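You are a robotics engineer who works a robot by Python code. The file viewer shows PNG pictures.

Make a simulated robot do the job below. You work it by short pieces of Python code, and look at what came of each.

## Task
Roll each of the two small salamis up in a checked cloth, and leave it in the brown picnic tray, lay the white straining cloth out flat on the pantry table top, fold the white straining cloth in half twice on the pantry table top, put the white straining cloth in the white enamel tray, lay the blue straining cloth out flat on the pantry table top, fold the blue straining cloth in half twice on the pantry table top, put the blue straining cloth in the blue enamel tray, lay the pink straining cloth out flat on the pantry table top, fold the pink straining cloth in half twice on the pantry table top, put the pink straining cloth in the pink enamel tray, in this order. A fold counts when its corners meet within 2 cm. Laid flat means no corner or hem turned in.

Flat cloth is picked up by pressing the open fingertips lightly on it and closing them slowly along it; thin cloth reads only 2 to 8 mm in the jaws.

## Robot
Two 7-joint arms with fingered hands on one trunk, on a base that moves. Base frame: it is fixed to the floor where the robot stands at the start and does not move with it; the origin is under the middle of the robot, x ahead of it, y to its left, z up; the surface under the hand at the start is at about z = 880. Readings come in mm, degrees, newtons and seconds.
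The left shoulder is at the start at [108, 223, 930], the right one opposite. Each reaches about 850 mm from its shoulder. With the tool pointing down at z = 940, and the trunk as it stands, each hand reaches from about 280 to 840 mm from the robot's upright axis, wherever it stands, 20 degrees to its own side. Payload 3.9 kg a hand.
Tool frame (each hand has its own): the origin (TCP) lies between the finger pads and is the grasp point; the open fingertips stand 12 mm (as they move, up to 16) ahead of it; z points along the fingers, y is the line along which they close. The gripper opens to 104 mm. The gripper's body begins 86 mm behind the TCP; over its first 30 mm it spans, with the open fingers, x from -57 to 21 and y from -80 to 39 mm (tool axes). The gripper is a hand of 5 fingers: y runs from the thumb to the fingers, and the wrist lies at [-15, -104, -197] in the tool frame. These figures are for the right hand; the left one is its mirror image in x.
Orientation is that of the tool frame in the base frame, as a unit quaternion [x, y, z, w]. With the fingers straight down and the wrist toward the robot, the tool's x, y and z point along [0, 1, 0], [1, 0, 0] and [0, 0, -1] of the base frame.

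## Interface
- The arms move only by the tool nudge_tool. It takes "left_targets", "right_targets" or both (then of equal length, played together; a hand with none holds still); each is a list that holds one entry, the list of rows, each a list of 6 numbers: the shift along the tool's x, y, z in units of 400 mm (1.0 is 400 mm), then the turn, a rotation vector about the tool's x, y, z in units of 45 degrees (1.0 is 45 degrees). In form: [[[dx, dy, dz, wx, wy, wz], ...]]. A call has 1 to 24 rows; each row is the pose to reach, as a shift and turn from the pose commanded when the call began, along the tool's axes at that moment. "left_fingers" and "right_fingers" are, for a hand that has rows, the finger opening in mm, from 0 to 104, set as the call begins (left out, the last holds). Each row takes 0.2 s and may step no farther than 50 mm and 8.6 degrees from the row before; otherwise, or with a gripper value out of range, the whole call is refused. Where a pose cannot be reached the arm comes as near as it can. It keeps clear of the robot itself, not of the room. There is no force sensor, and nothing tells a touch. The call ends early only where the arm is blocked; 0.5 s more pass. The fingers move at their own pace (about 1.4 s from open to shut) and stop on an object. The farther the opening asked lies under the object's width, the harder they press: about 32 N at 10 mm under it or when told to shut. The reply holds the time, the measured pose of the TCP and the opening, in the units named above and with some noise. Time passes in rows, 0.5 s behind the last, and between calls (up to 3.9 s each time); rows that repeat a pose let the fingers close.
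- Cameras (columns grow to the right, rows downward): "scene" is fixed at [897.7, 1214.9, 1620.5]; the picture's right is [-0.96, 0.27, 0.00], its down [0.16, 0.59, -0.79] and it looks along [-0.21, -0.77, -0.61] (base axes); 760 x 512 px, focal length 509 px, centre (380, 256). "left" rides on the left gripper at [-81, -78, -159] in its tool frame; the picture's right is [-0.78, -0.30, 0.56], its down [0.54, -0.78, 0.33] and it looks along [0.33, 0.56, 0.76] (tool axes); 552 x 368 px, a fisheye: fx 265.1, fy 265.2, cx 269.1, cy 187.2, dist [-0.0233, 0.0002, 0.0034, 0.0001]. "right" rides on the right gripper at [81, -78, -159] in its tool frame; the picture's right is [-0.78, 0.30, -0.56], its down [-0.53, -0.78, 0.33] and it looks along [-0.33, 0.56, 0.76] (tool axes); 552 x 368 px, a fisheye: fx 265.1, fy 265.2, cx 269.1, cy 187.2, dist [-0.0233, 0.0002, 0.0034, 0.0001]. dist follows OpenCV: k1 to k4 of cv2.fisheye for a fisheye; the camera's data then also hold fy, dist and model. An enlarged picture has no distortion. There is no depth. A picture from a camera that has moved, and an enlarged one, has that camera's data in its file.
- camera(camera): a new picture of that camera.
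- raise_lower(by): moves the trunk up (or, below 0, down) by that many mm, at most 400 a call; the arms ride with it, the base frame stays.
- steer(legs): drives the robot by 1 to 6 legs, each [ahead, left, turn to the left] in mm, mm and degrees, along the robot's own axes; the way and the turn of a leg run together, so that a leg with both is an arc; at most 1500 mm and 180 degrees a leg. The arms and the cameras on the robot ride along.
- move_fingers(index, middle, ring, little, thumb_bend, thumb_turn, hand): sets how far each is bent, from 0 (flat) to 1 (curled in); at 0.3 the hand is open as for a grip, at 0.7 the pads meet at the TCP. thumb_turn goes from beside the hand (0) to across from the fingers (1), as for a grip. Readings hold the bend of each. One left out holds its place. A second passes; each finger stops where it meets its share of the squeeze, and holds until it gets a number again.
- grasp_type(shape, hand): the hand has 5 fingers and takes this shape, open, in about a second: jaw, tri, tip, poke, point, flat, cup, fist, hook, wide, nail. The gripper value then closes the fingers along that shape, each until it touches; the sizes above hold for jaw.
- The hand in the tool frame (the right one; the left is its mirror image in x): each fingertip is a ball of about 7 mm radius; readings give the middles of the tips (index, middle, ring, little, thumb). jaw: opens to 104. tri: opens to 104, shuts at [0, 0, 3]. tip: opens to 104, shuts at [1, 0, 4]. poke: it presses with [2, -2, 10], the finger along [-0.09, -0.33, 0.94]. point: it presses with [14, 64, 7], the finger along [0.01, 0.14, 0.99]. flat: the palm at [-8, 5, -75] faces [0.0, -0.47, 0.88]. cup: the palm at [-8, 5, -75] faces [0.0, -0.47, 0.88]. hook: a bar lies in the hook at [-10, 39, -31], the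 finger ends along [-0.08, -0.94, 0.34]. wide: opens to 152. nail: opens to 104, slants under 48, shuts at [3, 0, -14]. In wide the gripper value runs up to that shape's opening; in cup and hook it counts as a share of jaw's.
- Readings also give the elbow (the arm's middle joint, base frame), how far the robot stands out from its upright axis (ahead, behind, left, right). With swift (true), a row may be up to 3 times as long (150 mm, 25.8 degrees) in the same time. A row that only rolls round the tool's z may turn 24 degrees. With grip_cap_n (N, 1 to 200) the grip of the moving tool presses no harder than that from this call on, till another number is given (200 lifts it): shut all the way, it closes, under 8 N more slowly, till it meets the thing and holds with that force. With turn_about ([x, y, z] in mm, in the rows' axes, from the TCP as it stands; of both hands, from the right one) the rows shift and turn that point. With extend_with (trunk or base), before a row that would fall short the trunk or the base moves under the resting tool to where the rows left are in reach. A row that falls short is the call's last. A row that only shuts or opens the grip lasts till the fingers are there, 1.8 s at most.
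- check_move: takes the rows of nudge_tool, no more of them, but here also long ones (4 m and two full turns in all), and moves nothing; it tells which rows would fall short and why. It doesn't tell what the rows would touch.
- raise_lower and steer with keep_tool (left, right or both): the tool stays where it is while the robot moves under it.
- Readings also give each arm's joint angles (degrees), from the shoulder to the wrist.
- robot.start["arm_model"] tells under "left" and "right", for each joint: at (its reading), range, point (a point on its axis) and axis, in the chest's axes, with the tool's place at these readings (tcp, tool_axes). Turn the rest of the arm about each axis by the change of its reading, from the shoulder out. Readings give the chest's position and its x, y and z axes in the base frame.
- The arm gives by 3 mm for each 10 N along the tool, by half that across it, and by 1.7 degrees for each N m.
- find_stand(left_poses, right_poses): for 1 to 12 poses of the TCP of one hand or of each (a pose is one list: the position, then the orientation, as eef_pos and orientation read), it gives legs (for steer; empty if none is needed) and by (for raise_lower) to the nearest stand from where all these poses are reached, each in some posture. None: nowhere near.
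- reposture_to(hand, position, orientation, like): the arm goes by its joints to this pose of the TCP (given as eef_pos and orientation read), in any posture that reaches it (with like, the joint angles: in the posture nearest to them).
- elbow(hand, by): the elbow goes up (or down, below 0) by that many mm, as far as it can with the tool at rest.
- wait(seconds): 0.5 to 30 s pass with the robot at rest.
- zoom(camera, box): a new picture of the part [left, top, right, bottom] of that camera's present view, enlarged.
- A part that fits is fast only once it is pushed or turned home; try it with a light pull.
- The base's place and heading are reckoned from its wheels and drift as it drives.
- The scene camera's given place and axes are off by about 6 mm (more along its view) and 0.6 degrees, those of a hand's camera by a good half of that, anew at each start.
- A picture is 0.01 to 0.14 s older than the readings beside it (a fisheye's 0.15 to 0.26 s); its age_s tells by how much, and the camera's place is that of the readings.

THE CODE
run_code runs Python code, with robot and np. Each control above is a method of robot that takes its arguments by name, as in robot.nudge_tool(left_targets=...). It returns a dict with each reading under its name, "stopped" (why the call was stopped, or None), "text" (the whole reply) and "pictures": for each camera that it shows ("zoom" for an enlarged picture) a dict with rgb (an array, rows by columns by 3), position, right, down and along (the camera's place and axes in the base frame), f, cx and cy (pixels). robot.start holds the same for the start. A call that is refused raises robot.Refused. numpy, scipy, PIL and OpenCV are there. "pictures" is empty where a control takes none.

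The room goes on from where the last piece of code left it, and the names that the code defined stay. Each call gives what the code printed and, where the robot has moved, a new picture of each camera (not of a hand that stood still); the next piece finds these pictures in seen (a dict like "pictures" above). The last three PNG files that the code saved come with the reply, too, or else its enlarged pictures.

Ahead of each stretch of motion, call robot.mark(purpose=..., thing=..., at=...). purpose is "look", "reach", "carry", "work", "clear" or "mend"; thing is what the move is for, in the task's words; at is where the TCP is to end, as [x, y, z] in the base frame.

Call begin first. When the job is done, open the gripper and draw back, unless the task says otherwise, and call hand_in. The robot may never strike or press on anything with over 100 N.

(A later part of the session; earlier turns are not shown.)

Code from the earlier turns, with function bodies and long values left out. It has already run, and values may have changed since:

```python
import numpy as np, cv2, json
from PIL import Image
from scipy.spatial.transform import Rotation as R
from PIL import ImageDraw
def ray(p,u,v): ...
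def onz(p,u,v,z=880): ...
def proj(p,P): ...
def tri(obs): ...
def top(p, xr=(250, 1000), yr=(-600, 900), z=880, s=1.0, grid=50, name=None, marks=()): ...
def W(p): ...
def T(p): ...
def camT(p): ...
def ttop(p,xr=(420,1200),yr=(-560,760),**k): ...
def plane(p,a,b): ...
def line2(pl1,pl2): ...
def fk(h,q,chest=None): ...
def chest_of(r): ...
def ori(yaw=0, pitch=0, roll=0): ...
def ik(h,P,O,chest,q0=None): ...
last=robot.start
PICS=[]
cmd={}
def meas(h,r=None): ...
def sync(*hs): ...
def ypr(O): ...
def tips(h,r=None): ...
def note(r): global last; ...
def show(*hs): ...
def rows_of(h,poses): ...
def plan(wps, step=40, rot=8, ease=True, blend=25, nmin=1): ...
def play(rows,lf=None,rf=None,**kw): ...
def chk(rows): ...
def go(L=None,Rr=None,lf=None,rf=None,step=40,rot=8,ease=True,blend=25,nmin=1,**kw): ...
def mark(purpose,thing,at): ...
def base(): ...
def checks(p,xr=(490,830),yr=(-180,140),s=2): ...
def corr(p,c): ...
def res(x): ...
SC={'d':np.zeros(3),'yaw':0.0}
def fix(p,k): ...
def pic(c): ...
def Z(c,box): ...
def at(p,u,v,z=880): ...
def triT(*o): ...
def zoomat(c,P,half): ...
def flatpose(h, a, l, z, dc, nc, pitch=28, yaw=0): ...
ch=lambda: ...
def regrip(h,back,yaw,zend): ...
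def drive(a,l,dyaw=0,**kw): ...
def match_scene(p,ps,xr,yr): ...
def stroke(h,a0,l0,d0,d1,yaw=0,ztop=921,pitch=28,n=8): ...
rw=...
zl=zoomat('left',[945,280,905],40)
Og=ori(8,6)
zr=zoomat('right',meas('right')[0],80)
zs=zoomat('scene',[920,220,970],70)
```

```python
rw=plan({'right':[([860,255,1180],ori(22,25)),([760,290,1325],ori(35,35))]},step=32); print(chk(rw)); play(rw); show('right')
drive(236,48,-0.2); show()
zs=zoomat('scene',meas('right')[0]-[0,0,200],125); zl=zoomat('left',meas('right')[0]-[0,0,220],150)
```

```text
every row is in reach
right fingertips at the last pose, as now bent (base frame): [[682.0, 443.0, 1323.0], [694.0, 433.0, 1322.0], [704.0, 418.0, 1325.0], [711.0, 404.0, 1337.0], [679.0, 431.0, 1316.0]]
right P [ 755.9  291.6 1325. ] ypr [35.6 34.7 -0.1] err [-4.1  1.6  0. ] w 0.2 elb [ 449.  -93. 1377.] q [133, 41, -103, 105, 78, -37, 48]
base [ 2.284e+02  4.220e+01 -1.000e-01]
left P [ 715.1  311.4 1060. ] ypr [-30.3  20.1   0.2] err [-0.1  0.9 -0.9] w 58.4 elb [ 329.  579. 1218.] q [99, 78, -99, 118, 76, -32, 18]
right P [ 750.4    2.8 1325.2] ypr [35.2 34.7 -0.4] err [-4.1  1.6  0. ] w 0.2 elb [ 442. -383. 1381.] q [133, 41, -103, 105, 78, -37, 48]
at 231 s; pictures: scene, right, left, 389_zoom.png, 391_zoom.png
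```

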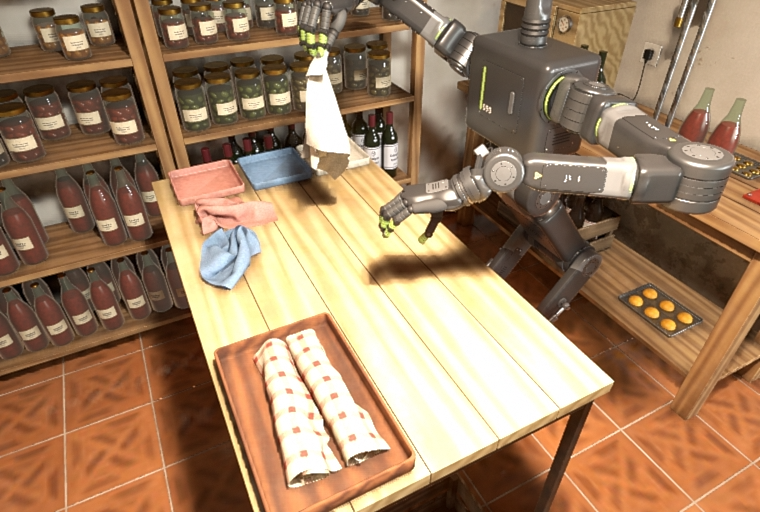

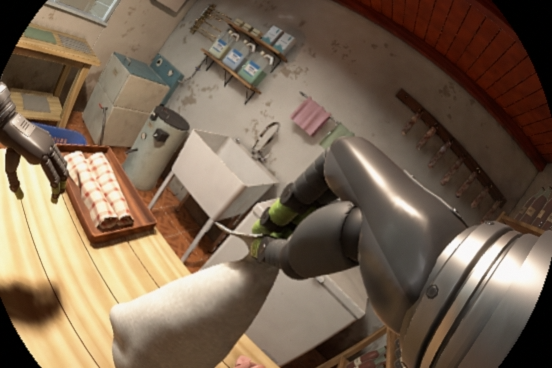

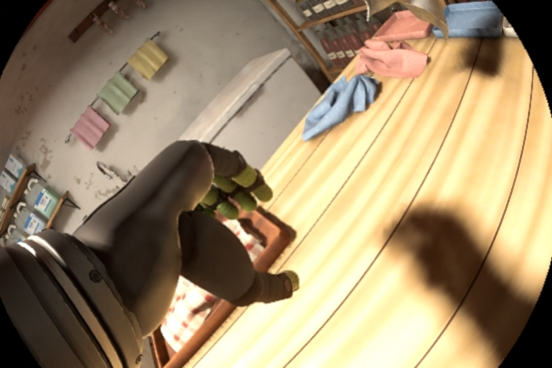

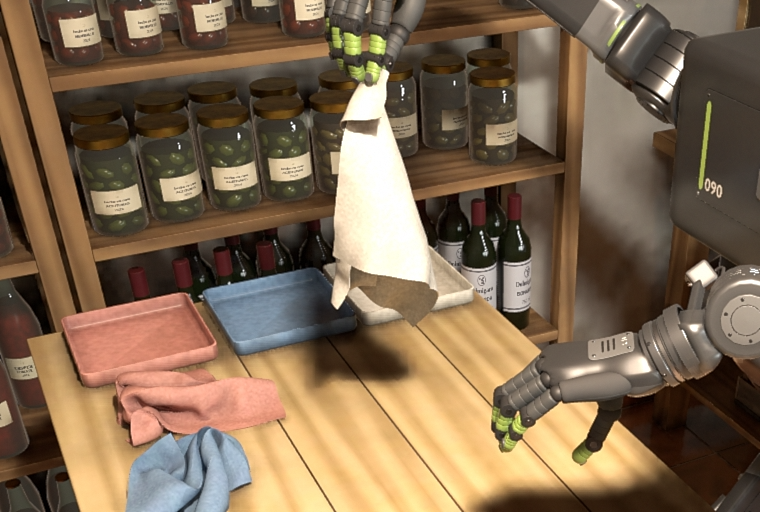

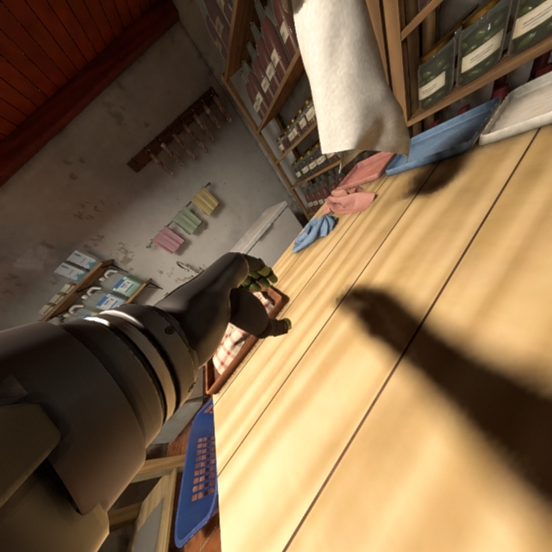

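```python
zs=Z('scene',[278,120,382,190]); zl=Z('left',[355,0,455,50]); zr=Z('right',[90,250,290,368])
```

```text
at 235 s; pictures: 393_zoom.png, 394_zoom.png, 395_zoom.png
```

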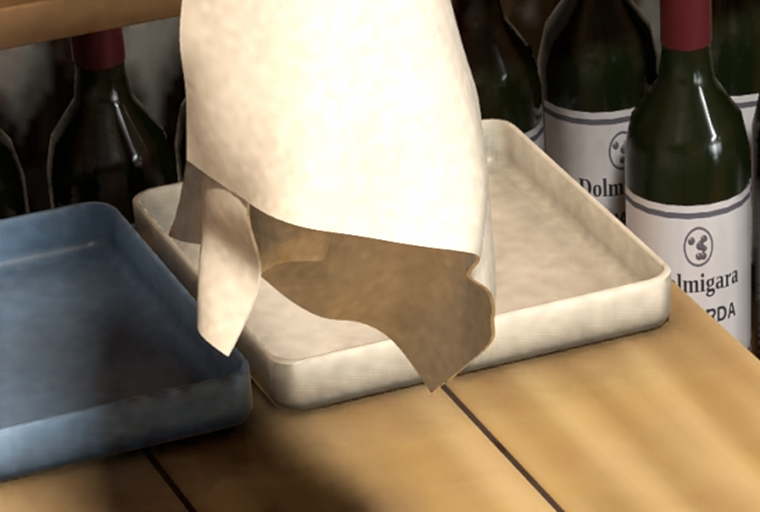

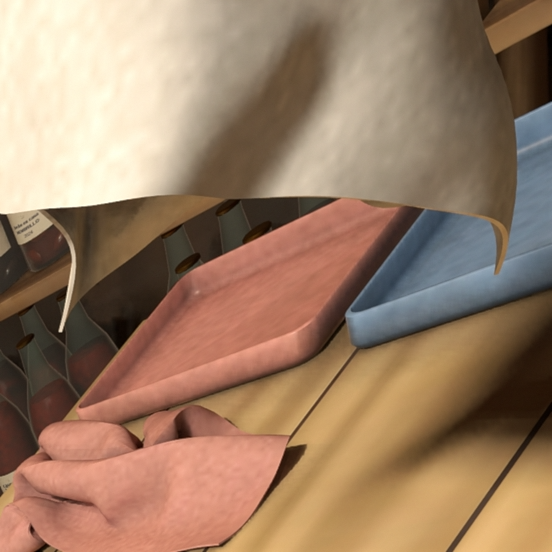

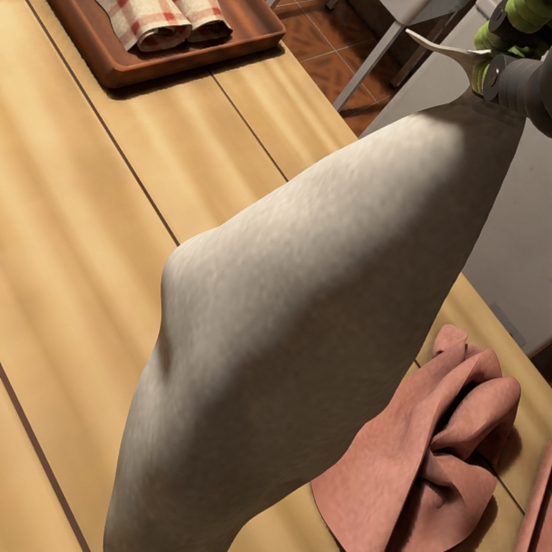

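```python
def markz(z,pts,name):
    I=Image.fromarray(z['rgb']); d=ImageDraw.Draw(I)
    for P in pts:
        u,v=proj(camT(z),P); r_=7*z['f']/np.linalg.norm(np.array(P)-T(z['position'])); d.ellipse([u-r_,v-r_,u+r_,v+r_],outline=(255,0,0))
    I.save(name)
z1=zoomat('scene',meas('left')[0],24); markz(z1,tips('left'),'t1.png')
z2=zoomat('scene',meas('right')[0]-[0,0,20],24); markz(z2,tips('right'),'t2.png')
print(triT((zs,432,392),(zl,497,275)),triT((zs,228,355),(zl,62,331)),triT((zs,476,254),(zl,497,217)),meas('right')[0])
```

```text
(array([ 702. ,  -51.5, 1010. ]), [2.6, 2.6]) (array([ 795.9,   17.7, 1077.9]), [2.0, 2.0]) (array([ 689.8,  -32.8, 1051.4]), [11.8, 11.8]) [ 750.43234616    2.84496677 1325.2       ]
at 235 s; pictures: t1.png, t2.png
```

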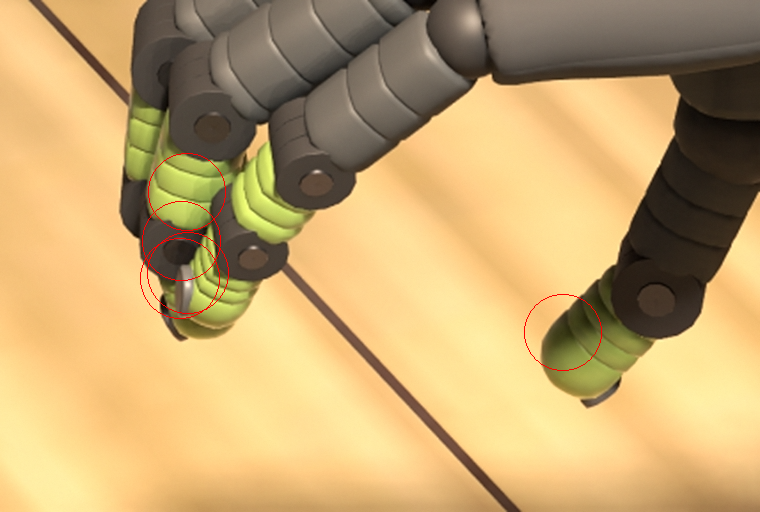

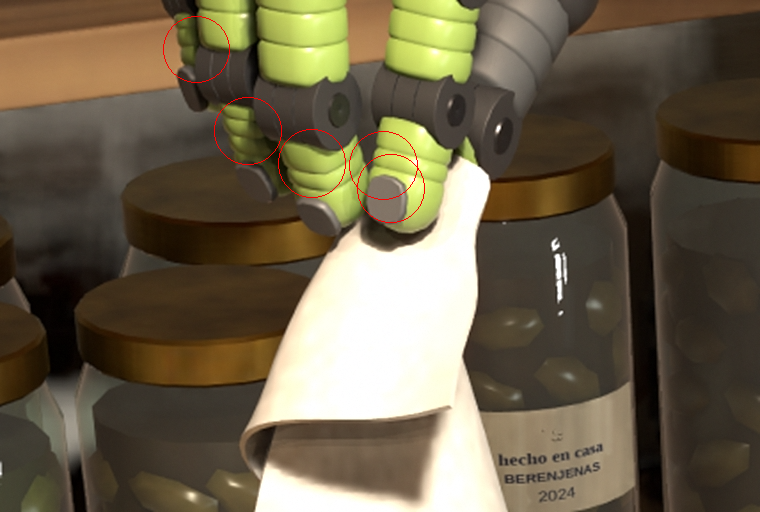

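```python
SC['d']=np.array([-1.4,0,0]); zs=Z('scene',[278,120,382,190])
P1,e=triT((zs,432,392),(zl,497,275)); print(P1,e)
cmd['right']=(cmd['right'][0]+[-2.5,1.5,0.5],cmd['right'][1])
Oa=ori(10,0,-90); pre=P1+[0,0,16]-Oa[:,2]*85
mark('reach','corner of the white straining cloth',P1+[0,0,16])
rw=plan({'left':[(pre+[0,70,15],ori(-5,8,-60)),(pre,Oa)]},step=35); print(chk(rw)); play(rw,lf=50); show('left')
zl=zoomat('left',P1+[0,0,20],70); zs=zoomat('scene',P1+[0,20,20],35)
```

```text
[ 702.7  -54.9 1011.1] [0.1, 0.1]
every row is in reach
left fingertips at the last pose, as now bent (base frame): [[704.0, 173.0, 1030.0], [705.0, 173.0, 1013.0], [703.0, 177.0, 996.0], [701.0, 189.0, 981.0], [635.0, 147.0, 1024.0]]
left P [ 688.1   26.9 1023.7] ypr [ -5.9  15.9 -89.4] err [ 0.1 -1.9 -3.4] w 49.9 elb [368. 443. 963.] q [24, 35, -48, 116, -3, -17, 132]
at 239 s; pictures: scene, left, 400_zoom.png, 404_zoom.png, 406_zoom.png
```

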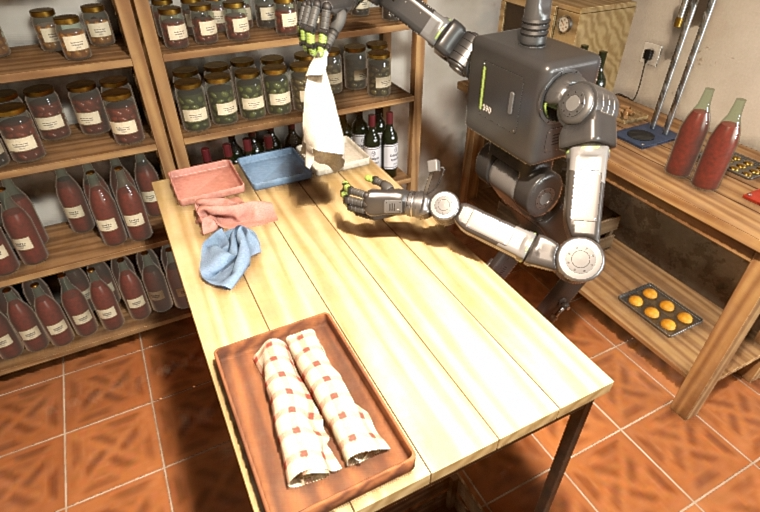

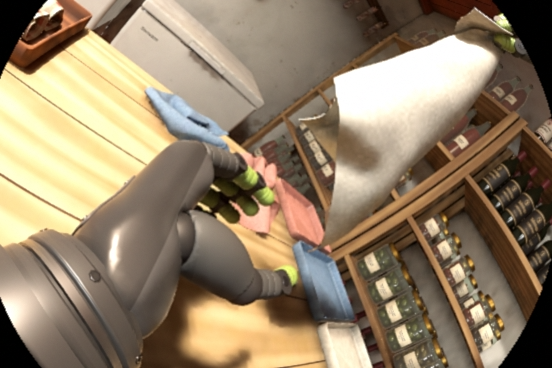

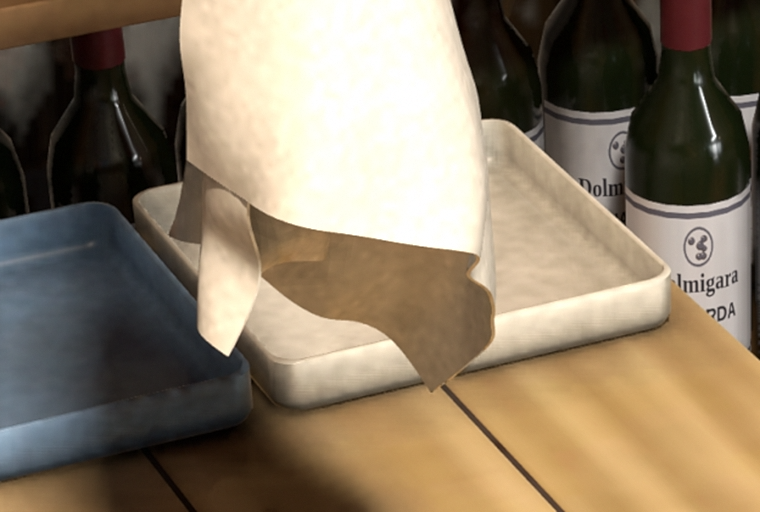

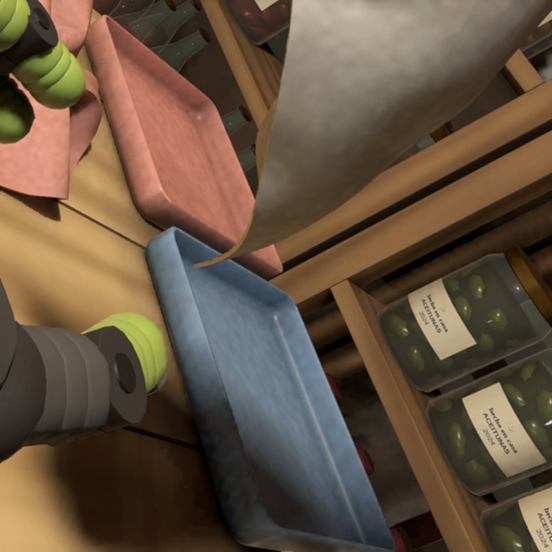

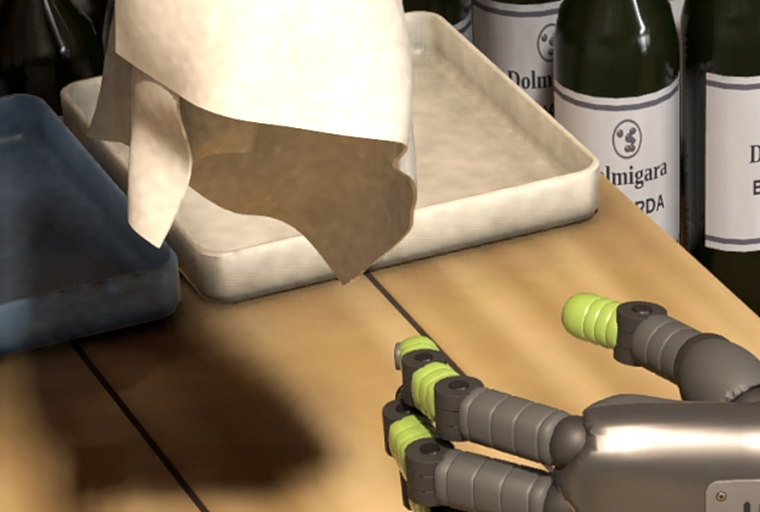

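```python
P1,e=triT((zs,345,284),(zl,195,266)); print(P1,e)
print(triT((zs,410,222),(zl,249,226)),triT((zs,405,145),(zl,275,95)),triT((zs,290,228),(zl,262,135)))
print(meas('left')[1].round(2))
```

```text
[ 706.4  -59.5 1011. ] [0.9, 0.9]
(array([ 693. ,  -31. , 1042.7]), [0.6, 0.6]) (array([ 703.8,   -7.3, 1075.8]), [7.3, 7.3]) (array([ 728.6,  -48.1, 1046.4]), [4.3, 4.3])
[[ 0.    0.98  0.17]
 [ 0.01  0.17 -0.98]
 [-1.    0.   -0.01]]
at 239 s; pictures: none, as the robot has not moved
```

```python
Oa=ori(20,0,-90); tg=np.array([706,-54,1031.])
go(L=[(tg-Oa[:,2]*45,Oa),(tg,Oa)],step=22); show('left')
go(L=[cmd['left']],lf=0,nmin=3,grip_cap_n=15); print(last['left_fingertips'],last['left_gripper_width'])
zl=zoomat('left',meas('left')[0],55); zs=zoomat('scene',meas('left')[0]+[0,0,10],30)
```

```text
left P [ 705.5  -56.3 1026.9] ypr [-40.8  60.7 -89.4] err [-0.5 -2.3 -4.1] w 49.9 elb [364. 315. 908.] q [20, 12, -46, 110, -19, -31, 128]
[[-4.2, 4.2, 4.1], [11.8, 0.1, 3.9], [28.3, -0.8, 0.1], [41.4, 1.9, -12.3], [1.0, -7.4, 3.3]] 0.0
at 245 s; pictures: scene, left, 411_zoom.png, 413_zoom.png
```

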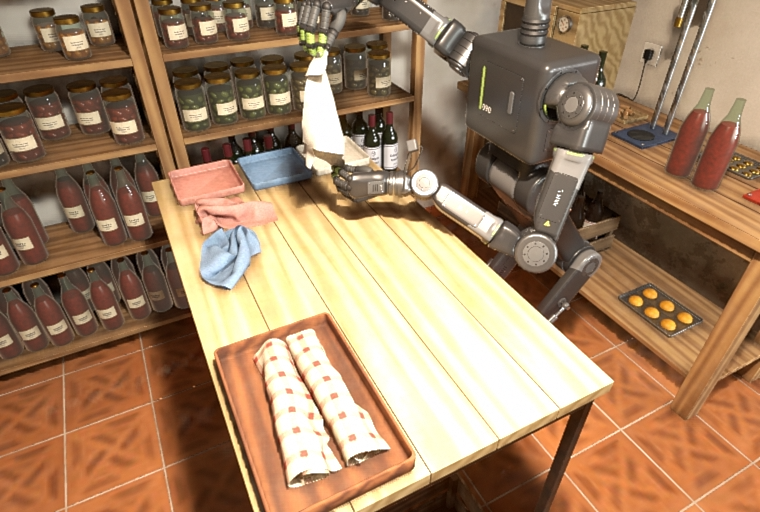

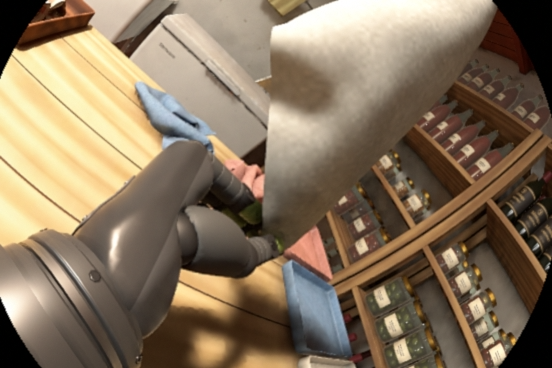

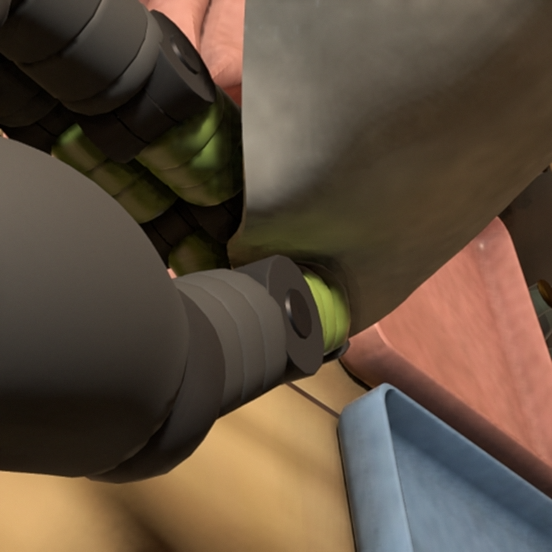

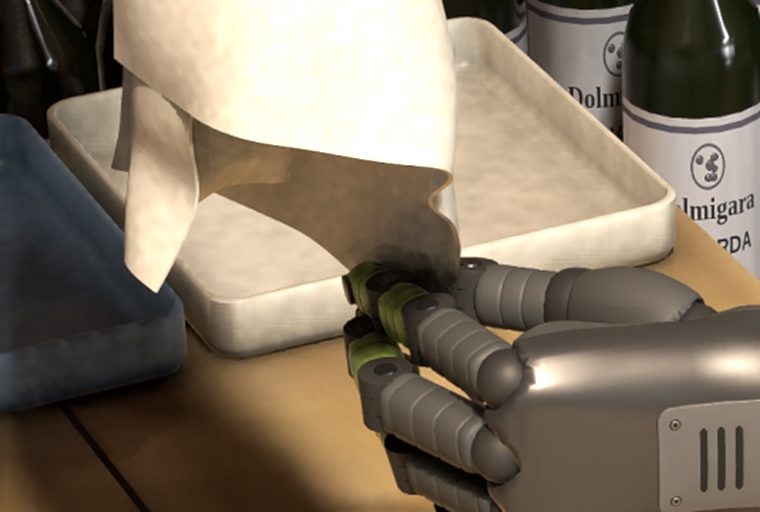

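```python
mark('work','lay the white straining cloth out flat',[730,110,1320])
Lw=[([708,-20,1045],ori(15,0,-85)),([720,100,1140],ori(-10,10,-45)),([730,110,1320],ori(-20,20,-12))]
Rw=[([750,-130,1290],ori(32,30,5)),([750,-170,1190],ori(25,20,20)),([738,-50,1090],ori(15,12,45))]
rw=plan({'left':Lw,'right':Rw},step=35,blend=30); print(chk(rw)); print([round(np.linalg.norm(a[0]-b[0])) for a,b in zip(rw['left'],rw['right'])])
play(rw); show(); print(last['left_fingertips'])
zs=zoomat('scene',[735,40,1170],110)
```

```text
every row is in reach
left fingertips at the last pose, as now bent (base frame): [[697.0, 246.0, 1316.0], [695.0, 259.0, 1312.0], [696.0, 276.0, 1312.0], [697.0, 293.0, 1321.0], [686.0, 250.0, 1312.0]]
right fingertips at the last pose, as now bent (base frame): [[731.0, 101.0, 1090.0], [736.0, 92.0, 1078.0], [740.0, 77.0, 1069.0], [749.0, 59.0, 1068.0], [721.0, 93.0, 1084.0]]
[293, 279, 271, 268, 261, 249, 243, 246, 257, 263, 252, 237, 235, 246, 269, 280]
left P [ 729.   106.2 1318.2] ypr [-19.8  20.1 -11.9] err [-1.  -3.8 -1.8] w 0.0 elb [ 499.  449. 1310.] q [111, 38, -68, 102, 76, -75, 55]
right P [ 734.9  -53.1 1089.5] ypr [15.7 11.6 45. ] err [-3.1 -3.1 -0.5] w 0.2 elb [ 442. -440. 1266.] q [110, 55, -115, 111, 79, -16, 72]
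[[-2.0, 3.9, 4.5], [11.8, 0.1, 3.9], [28.3, -0.8, 0.1], [41.4, 1.9, -12.3], [1.0, -7.4, 3.3]]
at 251 s; pictures: scene, right, left, 418_zoom.png
```

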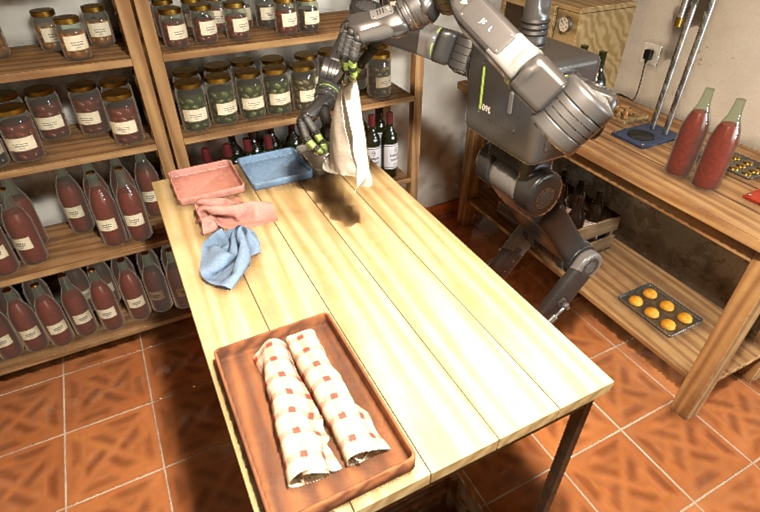

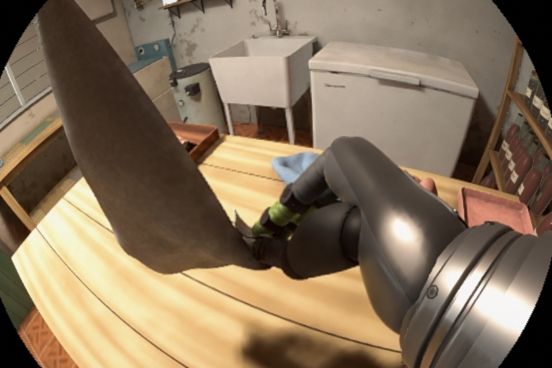

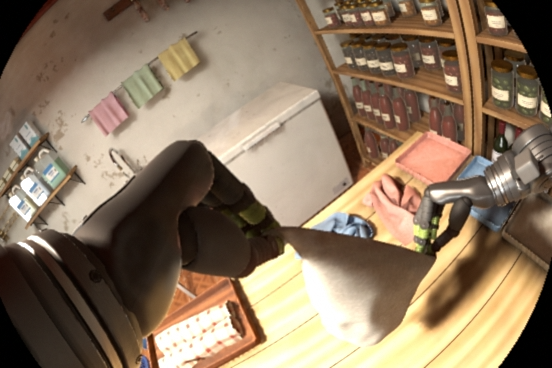

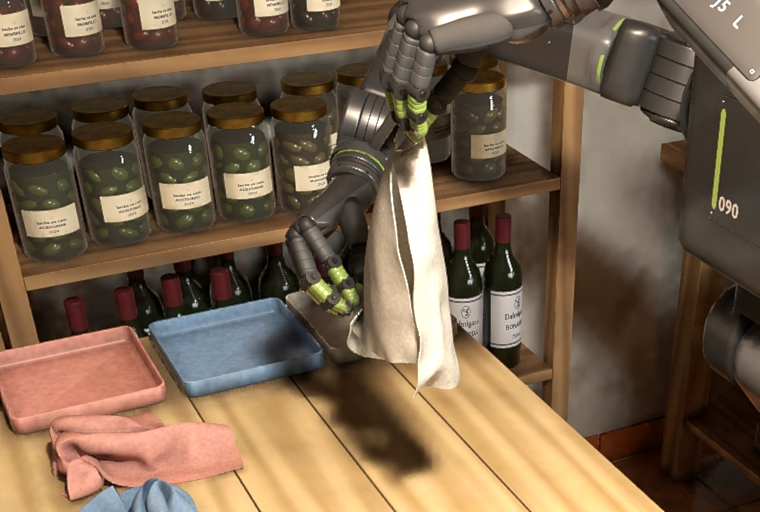

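```python
go(Rr=[cmd['right']],rf=48)
go(Rr=[([690,-110,1100],ori(15,12,55))],step=30); show()
zs=zoomat('scene',[730,106,1050],60); zr=zoomat('right',[730,106,1060],90); print(last['left_fingertips'])
```

```text
left P [ 728.8  105.7 1318.4] ypr [-19.8  20.1 -11.9] err [-1.2 -4.3 -1.6] w 0.0 elb [ 499.  449. 1310.] q [111, 38, -68, 102, 76, -75, 55]
right P [ 688.1 -113.4 1099. ] ypr [15.2 11.6 54.9] err [-1.9 -3.4 -1. ] w 48.0 elb [ 362. -486. 1228.] q [102, 72, -108, 117, 113, -16, 38]
[[-2.0, 3.9, 4.5], [11.8, 0.1, 3.9], [28.3, -0.8, 0.1], [41.4, 1.9, -12.3], [1.0, -7.4, 3.3]]
at 258 s; pictures: scene, right, 423_zoom.png, 425_zoom.png
```

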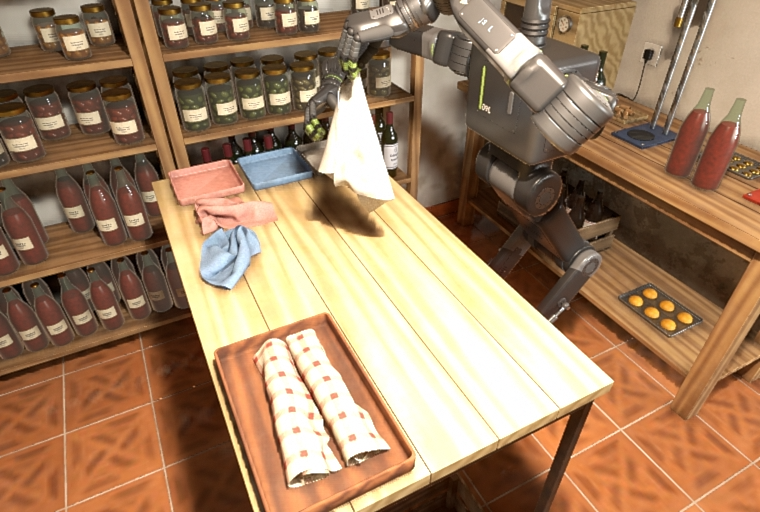

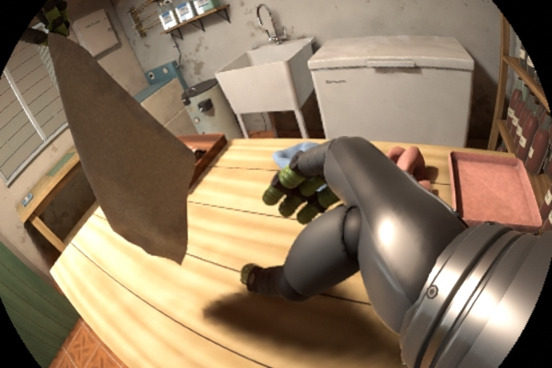

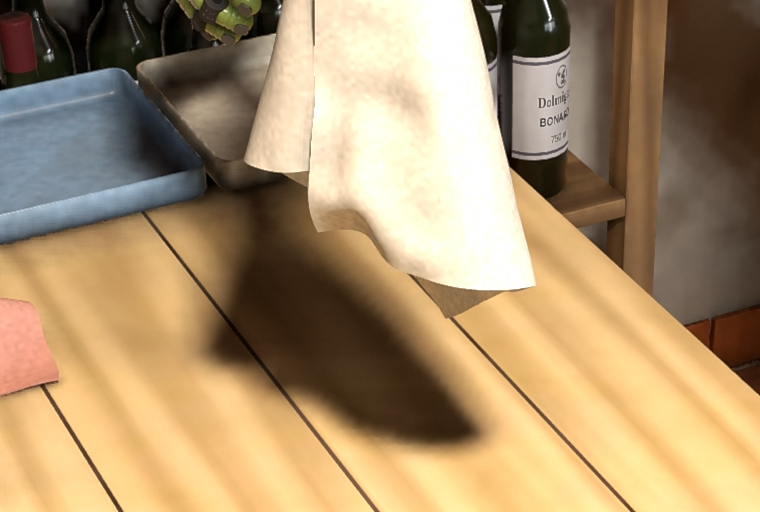

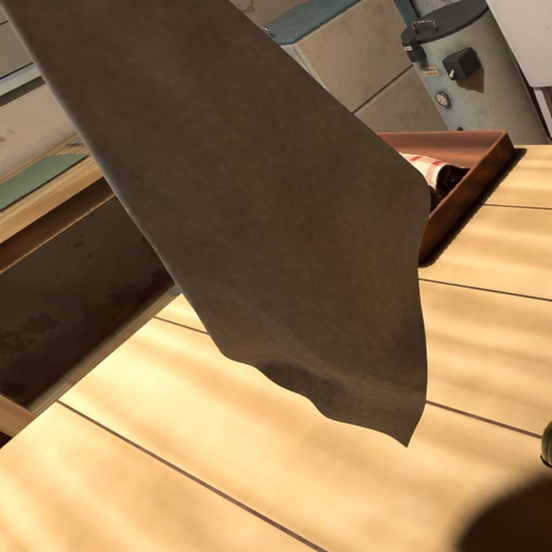

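```python
zs=zoomat('scene',[730,106,1130],95); zr=zoomat('right',[730,106,1100],130); zl=zoomat('left',[730,106,1060],110)
```

```text
at 261 s; pictures: 428_zoom.png, 430_zoom.png, 432_zoom.png
```

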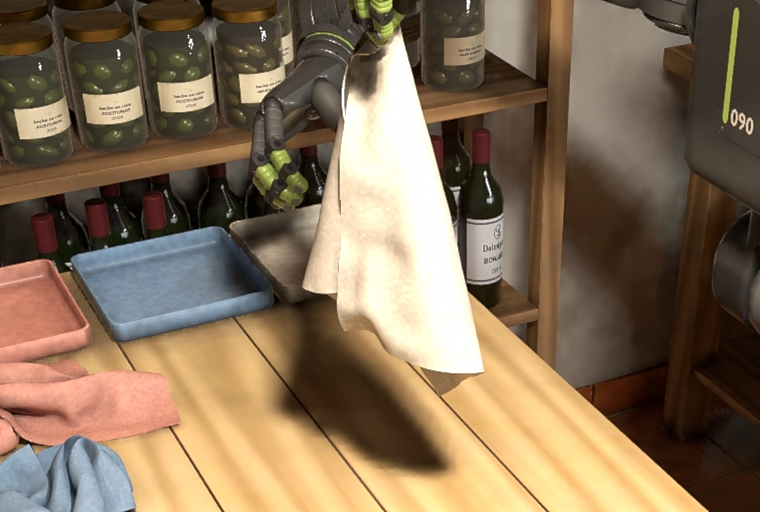

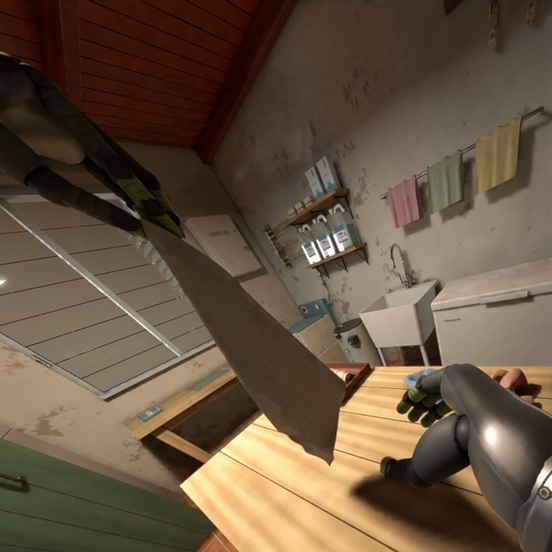

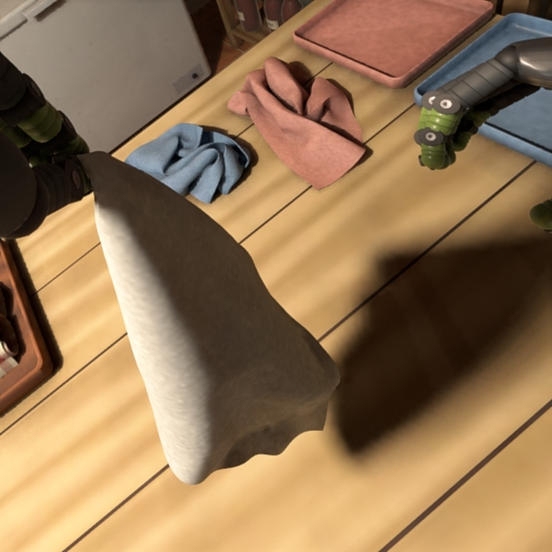

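```python
H=meas('left')[0]+meas('left')[1]@[0,-2,4]
for nm,o in [('C1',[(zs,441,394),(zr,331,464),(zl,324,430)]),('near',[(zs,483,373),(zl,190,484),(zr,275,428)]),('far',[(zs,303,291),(zr,345,378),(zl,340,375)])]:
    X,e=triT(*o); print(nm,X,e,round(np.linalg.norm(X-H)))
def alongray(z,u,v,ls):
    o=T(z['position']); d_=T(ray(z,u,v)); return [o+d_*(l-o[1])/d_[1] for l in ls]
for X in alongray(zs,344,331,range(90,200,15)): print(X.round(),round(np.linalg.norm(X-H)))
print(H.round())
```

```text
C1 [666.2  75.7 967.6] [2.9, 5.0, 2.3] 353
near [ 674.3  176.3 1046.6] [0.5, 0.5, 0.5] 282
far [ 732.3   32.4 1080.2] [36.7, 42.4, 71.2] 245
[ 757.   90. 1062.] 254
[ 763.  105. 1071.] 245
[ 769.  120. 1080.] 238
[ 775.  135. 1089.] 232
[ 781.  150. 1098.] 227
[ 787.  165. 1107.] 223
[ 793.  180. 1117.] 221
[ 799.  195. 1126.] 220
[ 728.  105. 1314.]
at 261 s; pictures: none, as the robot has not moved
```

```python
zs_old=zs; H_old=H.copy()
mark('reach','second corner of the white straining cloth',[745,80,1080])
rw=plan({'left':[([715,110,1330],ori(-72,20,-12))],'right':[([765,-50,1085],ori(8,0,90))]},step=25,rot=5); print(chk(rw)); play(rw); show()
note(robot.wait(seconds=1.5))
zs=zoomat('scene',[730,100,1080],60); zr=zoomat('right',[735,85,1085],75); zl=zoomat('left',[730,100,1060],110)
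```

```text
every row is in reach
left fingertips at the last pose, as now bent (base frame): [[678.0, 240.0, 1325.0], [687.0, 250.0, 1321.0], [701.0, 260.0, 1321.0], [714.0, 269.0, 1331.0], [674.0, 252.0, 1322.0]]
right fingertips at the last pose, as now bent (base frame): [[786.0, 114.0, 1090.0], [786.0, 114.0, 1073.0], [787.0, 111.0, 1056.0], [793.0, 100.0, 1042.0], [727.0, 92.0, 1084.0]]
left P [ 713.7  106.3 1328.2] ypr [-71.9  19.7 -11.5] err [-1.3 -3.7 -1.8] w 0.0 elb [ 527.  421. 1271.] q [101, 31, -53, 74, 116, -82, -12]
right P [ 763.3  -52.1 1083.5] ypr [-46.4 -55.1  89.9] err [-1.7 -2.1 -1.5] w 48.0 elb [ 426. -415. 1068.] q [50, 48, -56, 91, 151, -28, 4]
at 265 s; pictures: scene, right, left, 437_zoom.png, 439_zoom.png, 441_zoom.png
```

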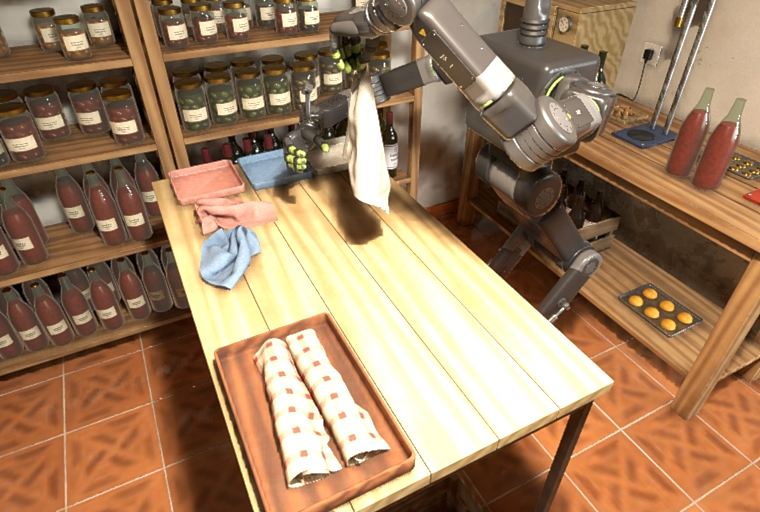

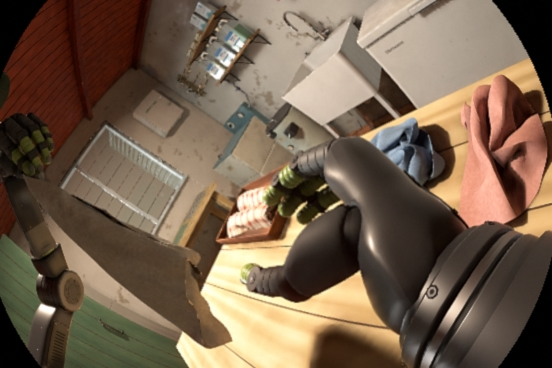

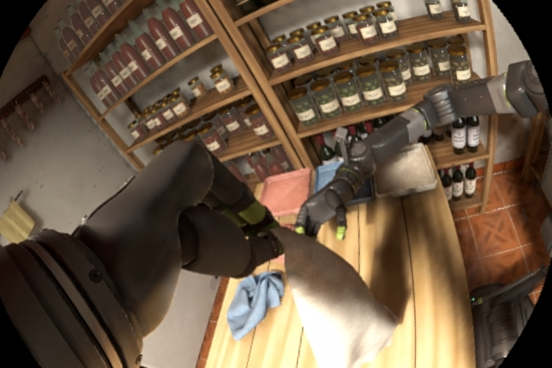

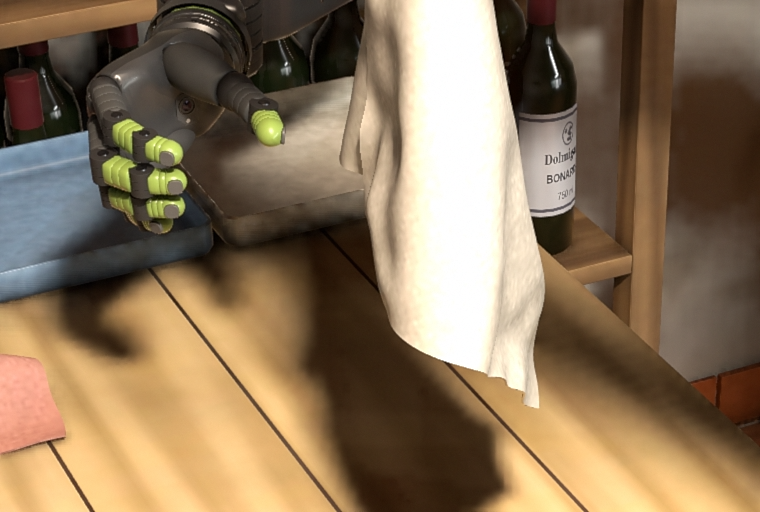

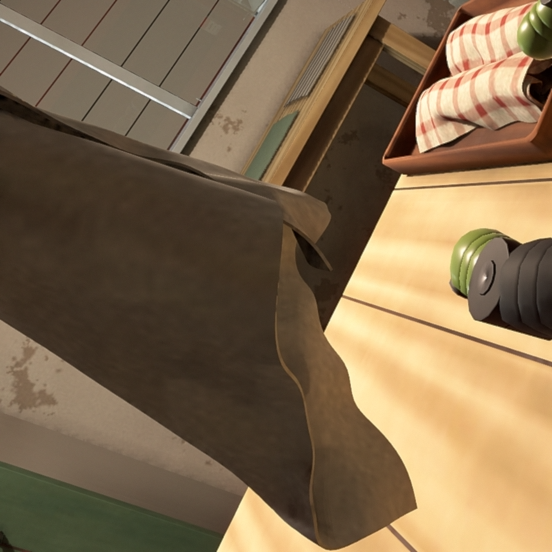

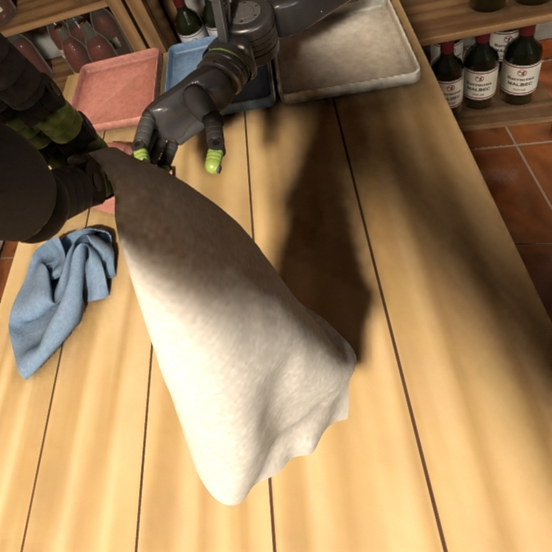

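```python
zr2=Z('right',[160,225,225,290]); zs2=Z('scene',[335,150,385,195])
print('C1',triT((zs,539,407),(zr,416,508),(zl,347,418)))
H=meas('left')[0]+meas('left')[1]@[0,-2,4]
# the old scene ray, carried along with the left hand
Rz=R.from_euler('z',-52,degrees=True).as_matrix()
for X in alongray(zs_old,344,331,range(60,160,15)):
    Y=H+Rz@(X-H_old); print(X.round(),Y.round(),round(np.linalg.norm(Y-H)),proj(camT(zr2),Y).round(),proj(camT(zs2),Y).round())
```

```text
C1 (array([650.9, 127.8, 979.8]), [1.9, 1.5, 2.1])
[ 746.   60. 1044.] [ 688.   65. 1054.] 274 [414. 684.] [409. 318.]
[ 752.   75. 1053.] [ 703.   70. 1063.] 264 [402. 546.] [348. 304.]
[ 757.   90. 1062.] [ 719.   74. 1072.] 254 [391. 416.] [284. 290.]
[ 763.  105. 1071.] [ 734.   79. 1081.] 245 [380. 292.] [220. 276.]
[ 769.  120. 1080.] [ 750.   83. 1090.] 238 [370. 175.] [153. 261.]
[ 775.  135. 1089.] [ 765.   88. 1099.] 232 [360.  63.] [ 85. 246.]
[ 781.  150. 1098.] [ 781.   92. 1108.] 227 [351. -43.] [ 15. 230.]
at 265 s; pictures: 443_zoom.png, 444_zoom.png
```

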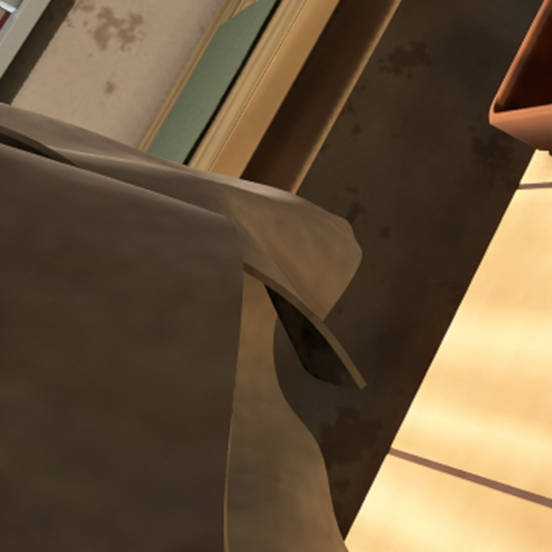

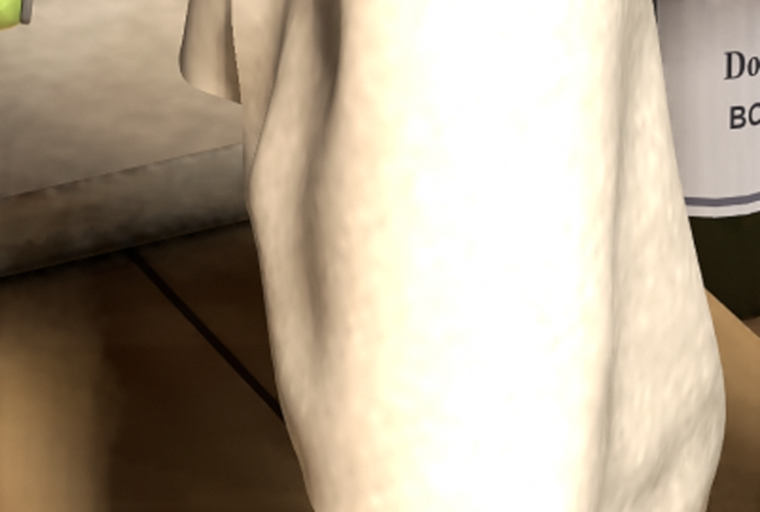

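```python
def carried(z,Hold,Hnew,Rz):
    q=dict(z); q['position']=W(Hnew+Rz@(T(z['position'])-Hold))
    for a in ('right','down','along'): q[a]=W(Rz@T(z[a]))
    return q
zv=carried(zs_old,H_old,H,Rz)
print('corner',triT((zr2,365,387),(zv,344,331)))
print('edge up',triT((zr2,290,297),(zv,338,303)),triT((zr2,245,265),(zv,338,285)))
print('fold',triT((zr2,238,225),(zs2,180,72)),triT((zr2,238,225),(zv,303,291)))
print('lobe',triT((zr2,360,255),(zv,375,331)),triT((zr2,310,378),(zv,355,329)))
print(T(zr2['position']).round())
```

```text
corner (array([ 722. ,   75.8, 1075.4]), [1.7, 1.7])
edge up (array([ 725.8,   71.4, 1097.5]), [3.0, 3.0]) (array([ 725.1,   70.7, 1109.1]), [6.7, 6.7])
fold (array([ 730.7,   52.5, 1111.1]), [0.9, 0.9]) (array([ 731.1,   46. , 1111.8]), [0.2, 0.2])
lobe (array([ 738.6,  104.2, 1082.5]), [3.2, 3.2]) (array([ 721.1,   85.5, 1079.7]), [3.4, 3.4])
[ 708. -221. 1166.]
at 265 s; pictures: none, as the robot has not moved
```

```python
Ob=ori(3,0,113); tg=np.array([727,82,1086.])+[1.7,2.1,1.5]
rw=plan({'right':[(tg-Ob[:,2]*55,Ob),(tg,Ob)]},step=22); print(chk(rw))
qq,e,el=ik('right',tg,Ob,ch(),last['right_joint angles']); print(qq.round(),el.round())
```

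```text
every row is in reach
right fingertips at the last pose, as now bent (base frame): [[724.0, 233.0, 1094.0], [722.0, 239.0, 1078.0], [721.0, 242.0, 1061.0], [725.0, 237.0, 1043.0], [663.0, 218.0, 1088.0]]
[ 29.  21. -42.  96. 149. -12.  -7.] [ 405. -289.  942.]
at 265 s; pictures: scene
```

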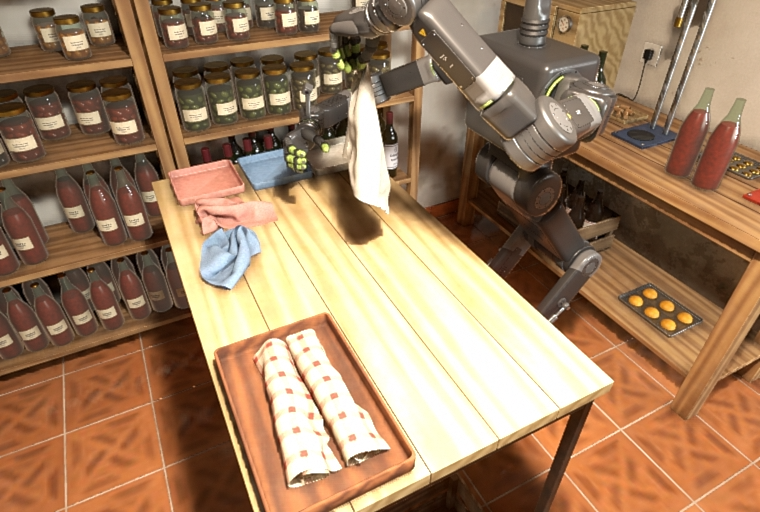

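```python
tg=tg+[0,0,50]
rw=plan({'right':[(tg-Ob[:,2]*50,Ob)],'left':[(cmd['left'][0]+[0,0,50],cmd['left'][1])]},step=22); print(chk(rw)); play(rw,rf=32); show()
zr2=zoomat('right',[722,76,1126],45); zs2=zoomat('scene',[722,60,1126],25); print(proj(camT(zr2),[722,76,1126]).round(),tips('right').round())
```

```text
every row is in reach
left fingertips at the last pose, as now bent (base frame): [[678.0, 239.0, 1376.0], [687.0, 250.0, 1371.0], [701.0, 260.0, 1371.0], [714.0, 269.0, 1381.0], [674.0, 251.0, 1372.0]]
right fingertips at the last pose, as now bent (base frame): [[736.0, 188.0, 1124.0], [734.0, 195.0, 1109.0], [733.0, 198.0, 1091.0], [737.0, 193.0, 1074.0], [675.0, 173.0, 1119.0]]
left P [ 713.6  106.6 1377.8] ypr [-71.7  19.6 -11.6] err [-1.4 -3.4 -2.2] w 0.0 elb [ 529.  398. 1307.] q [107, 27, -53, 65, 116, -86, -12]
right P [ 727.7   36.2 1117.6] ypr [-175.2 -178.8   66.9] err [-3.4 -1.9 -0.4] w 31.5 elb [ 398. -325.  959.] q [29, 28, -37, 101, 139, -14, 10]
[286. 256.] [[ 751.   39. 1125.]
 [ 750.   45. 1110.]
 [ 751.   49. 1092.]
 [ 753.   43. 1074.]
 [ 703.   38. 1119.]]
at 267 s; pictures: scene, right, left, 450_zoom.png, 452_zoom.png
```

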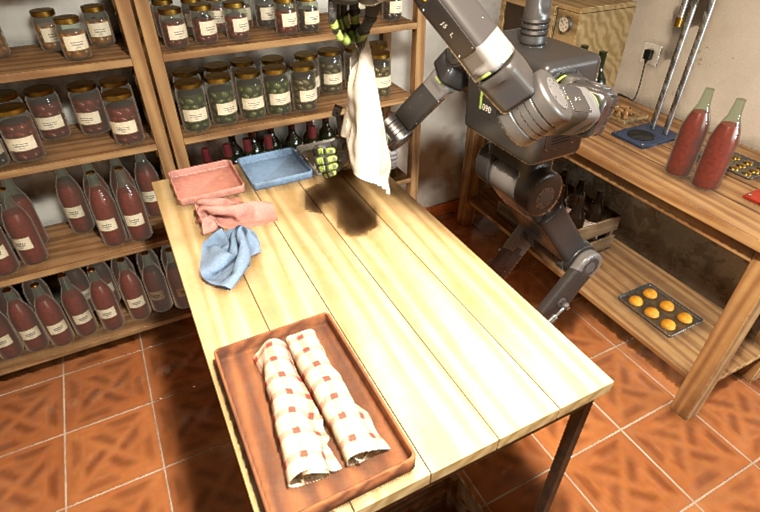

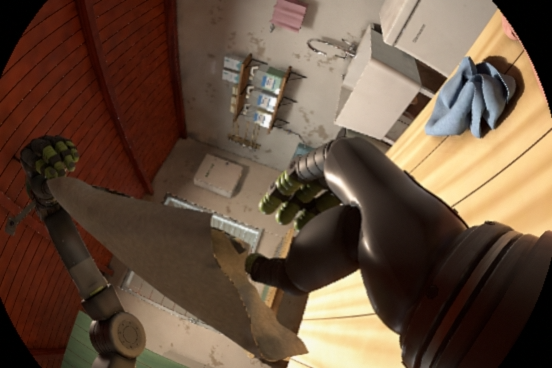

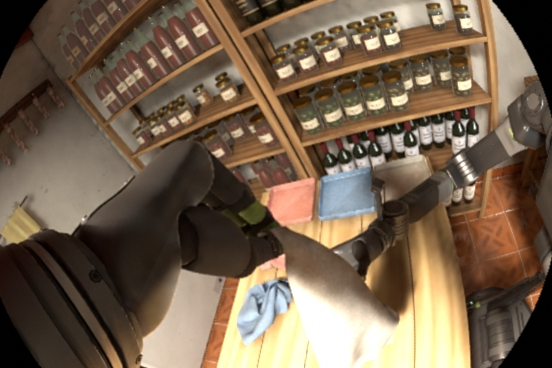

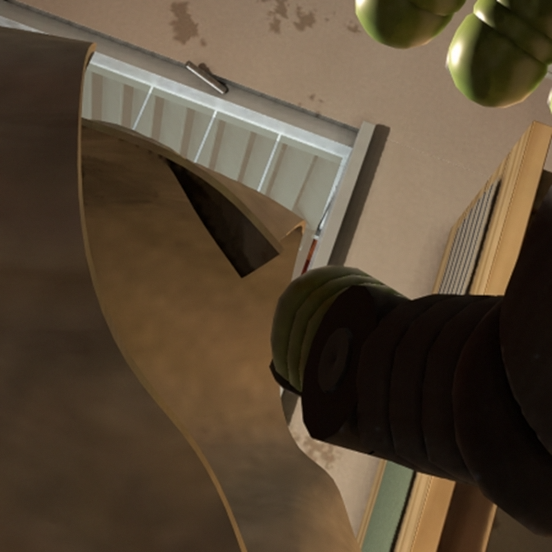

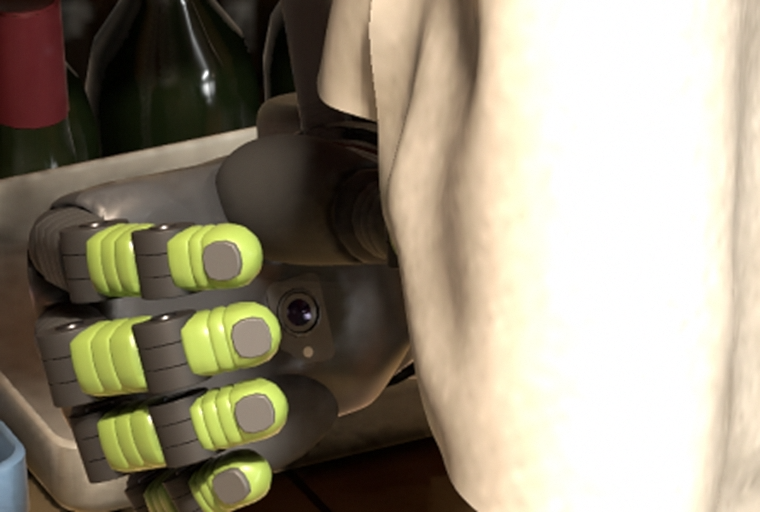

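```python
zr3=zr2; zr2=None
import glob,os
print(sorted(glob.glob('*zoom.png'))[-8:])
old=[p for k,p,r in PICS if k=='right' and abs(r['t']-265)<1.2][-1]
old=fix(old,'right')
# rebuild the earlier enlarged camera from its file data
im=Image.open('443_zoom.png'); print(im.info)
```

```text
[]
Traceback (most recent call last):
  File "code87", line 8, in <module>
    im=Image.open('443_zoom.png'); print(im.info)
FileNotFoundError: [Errno 2] No such file or directory: '443_zoom.png'
at 267 s; pictures: none, as the robot has not moved
```

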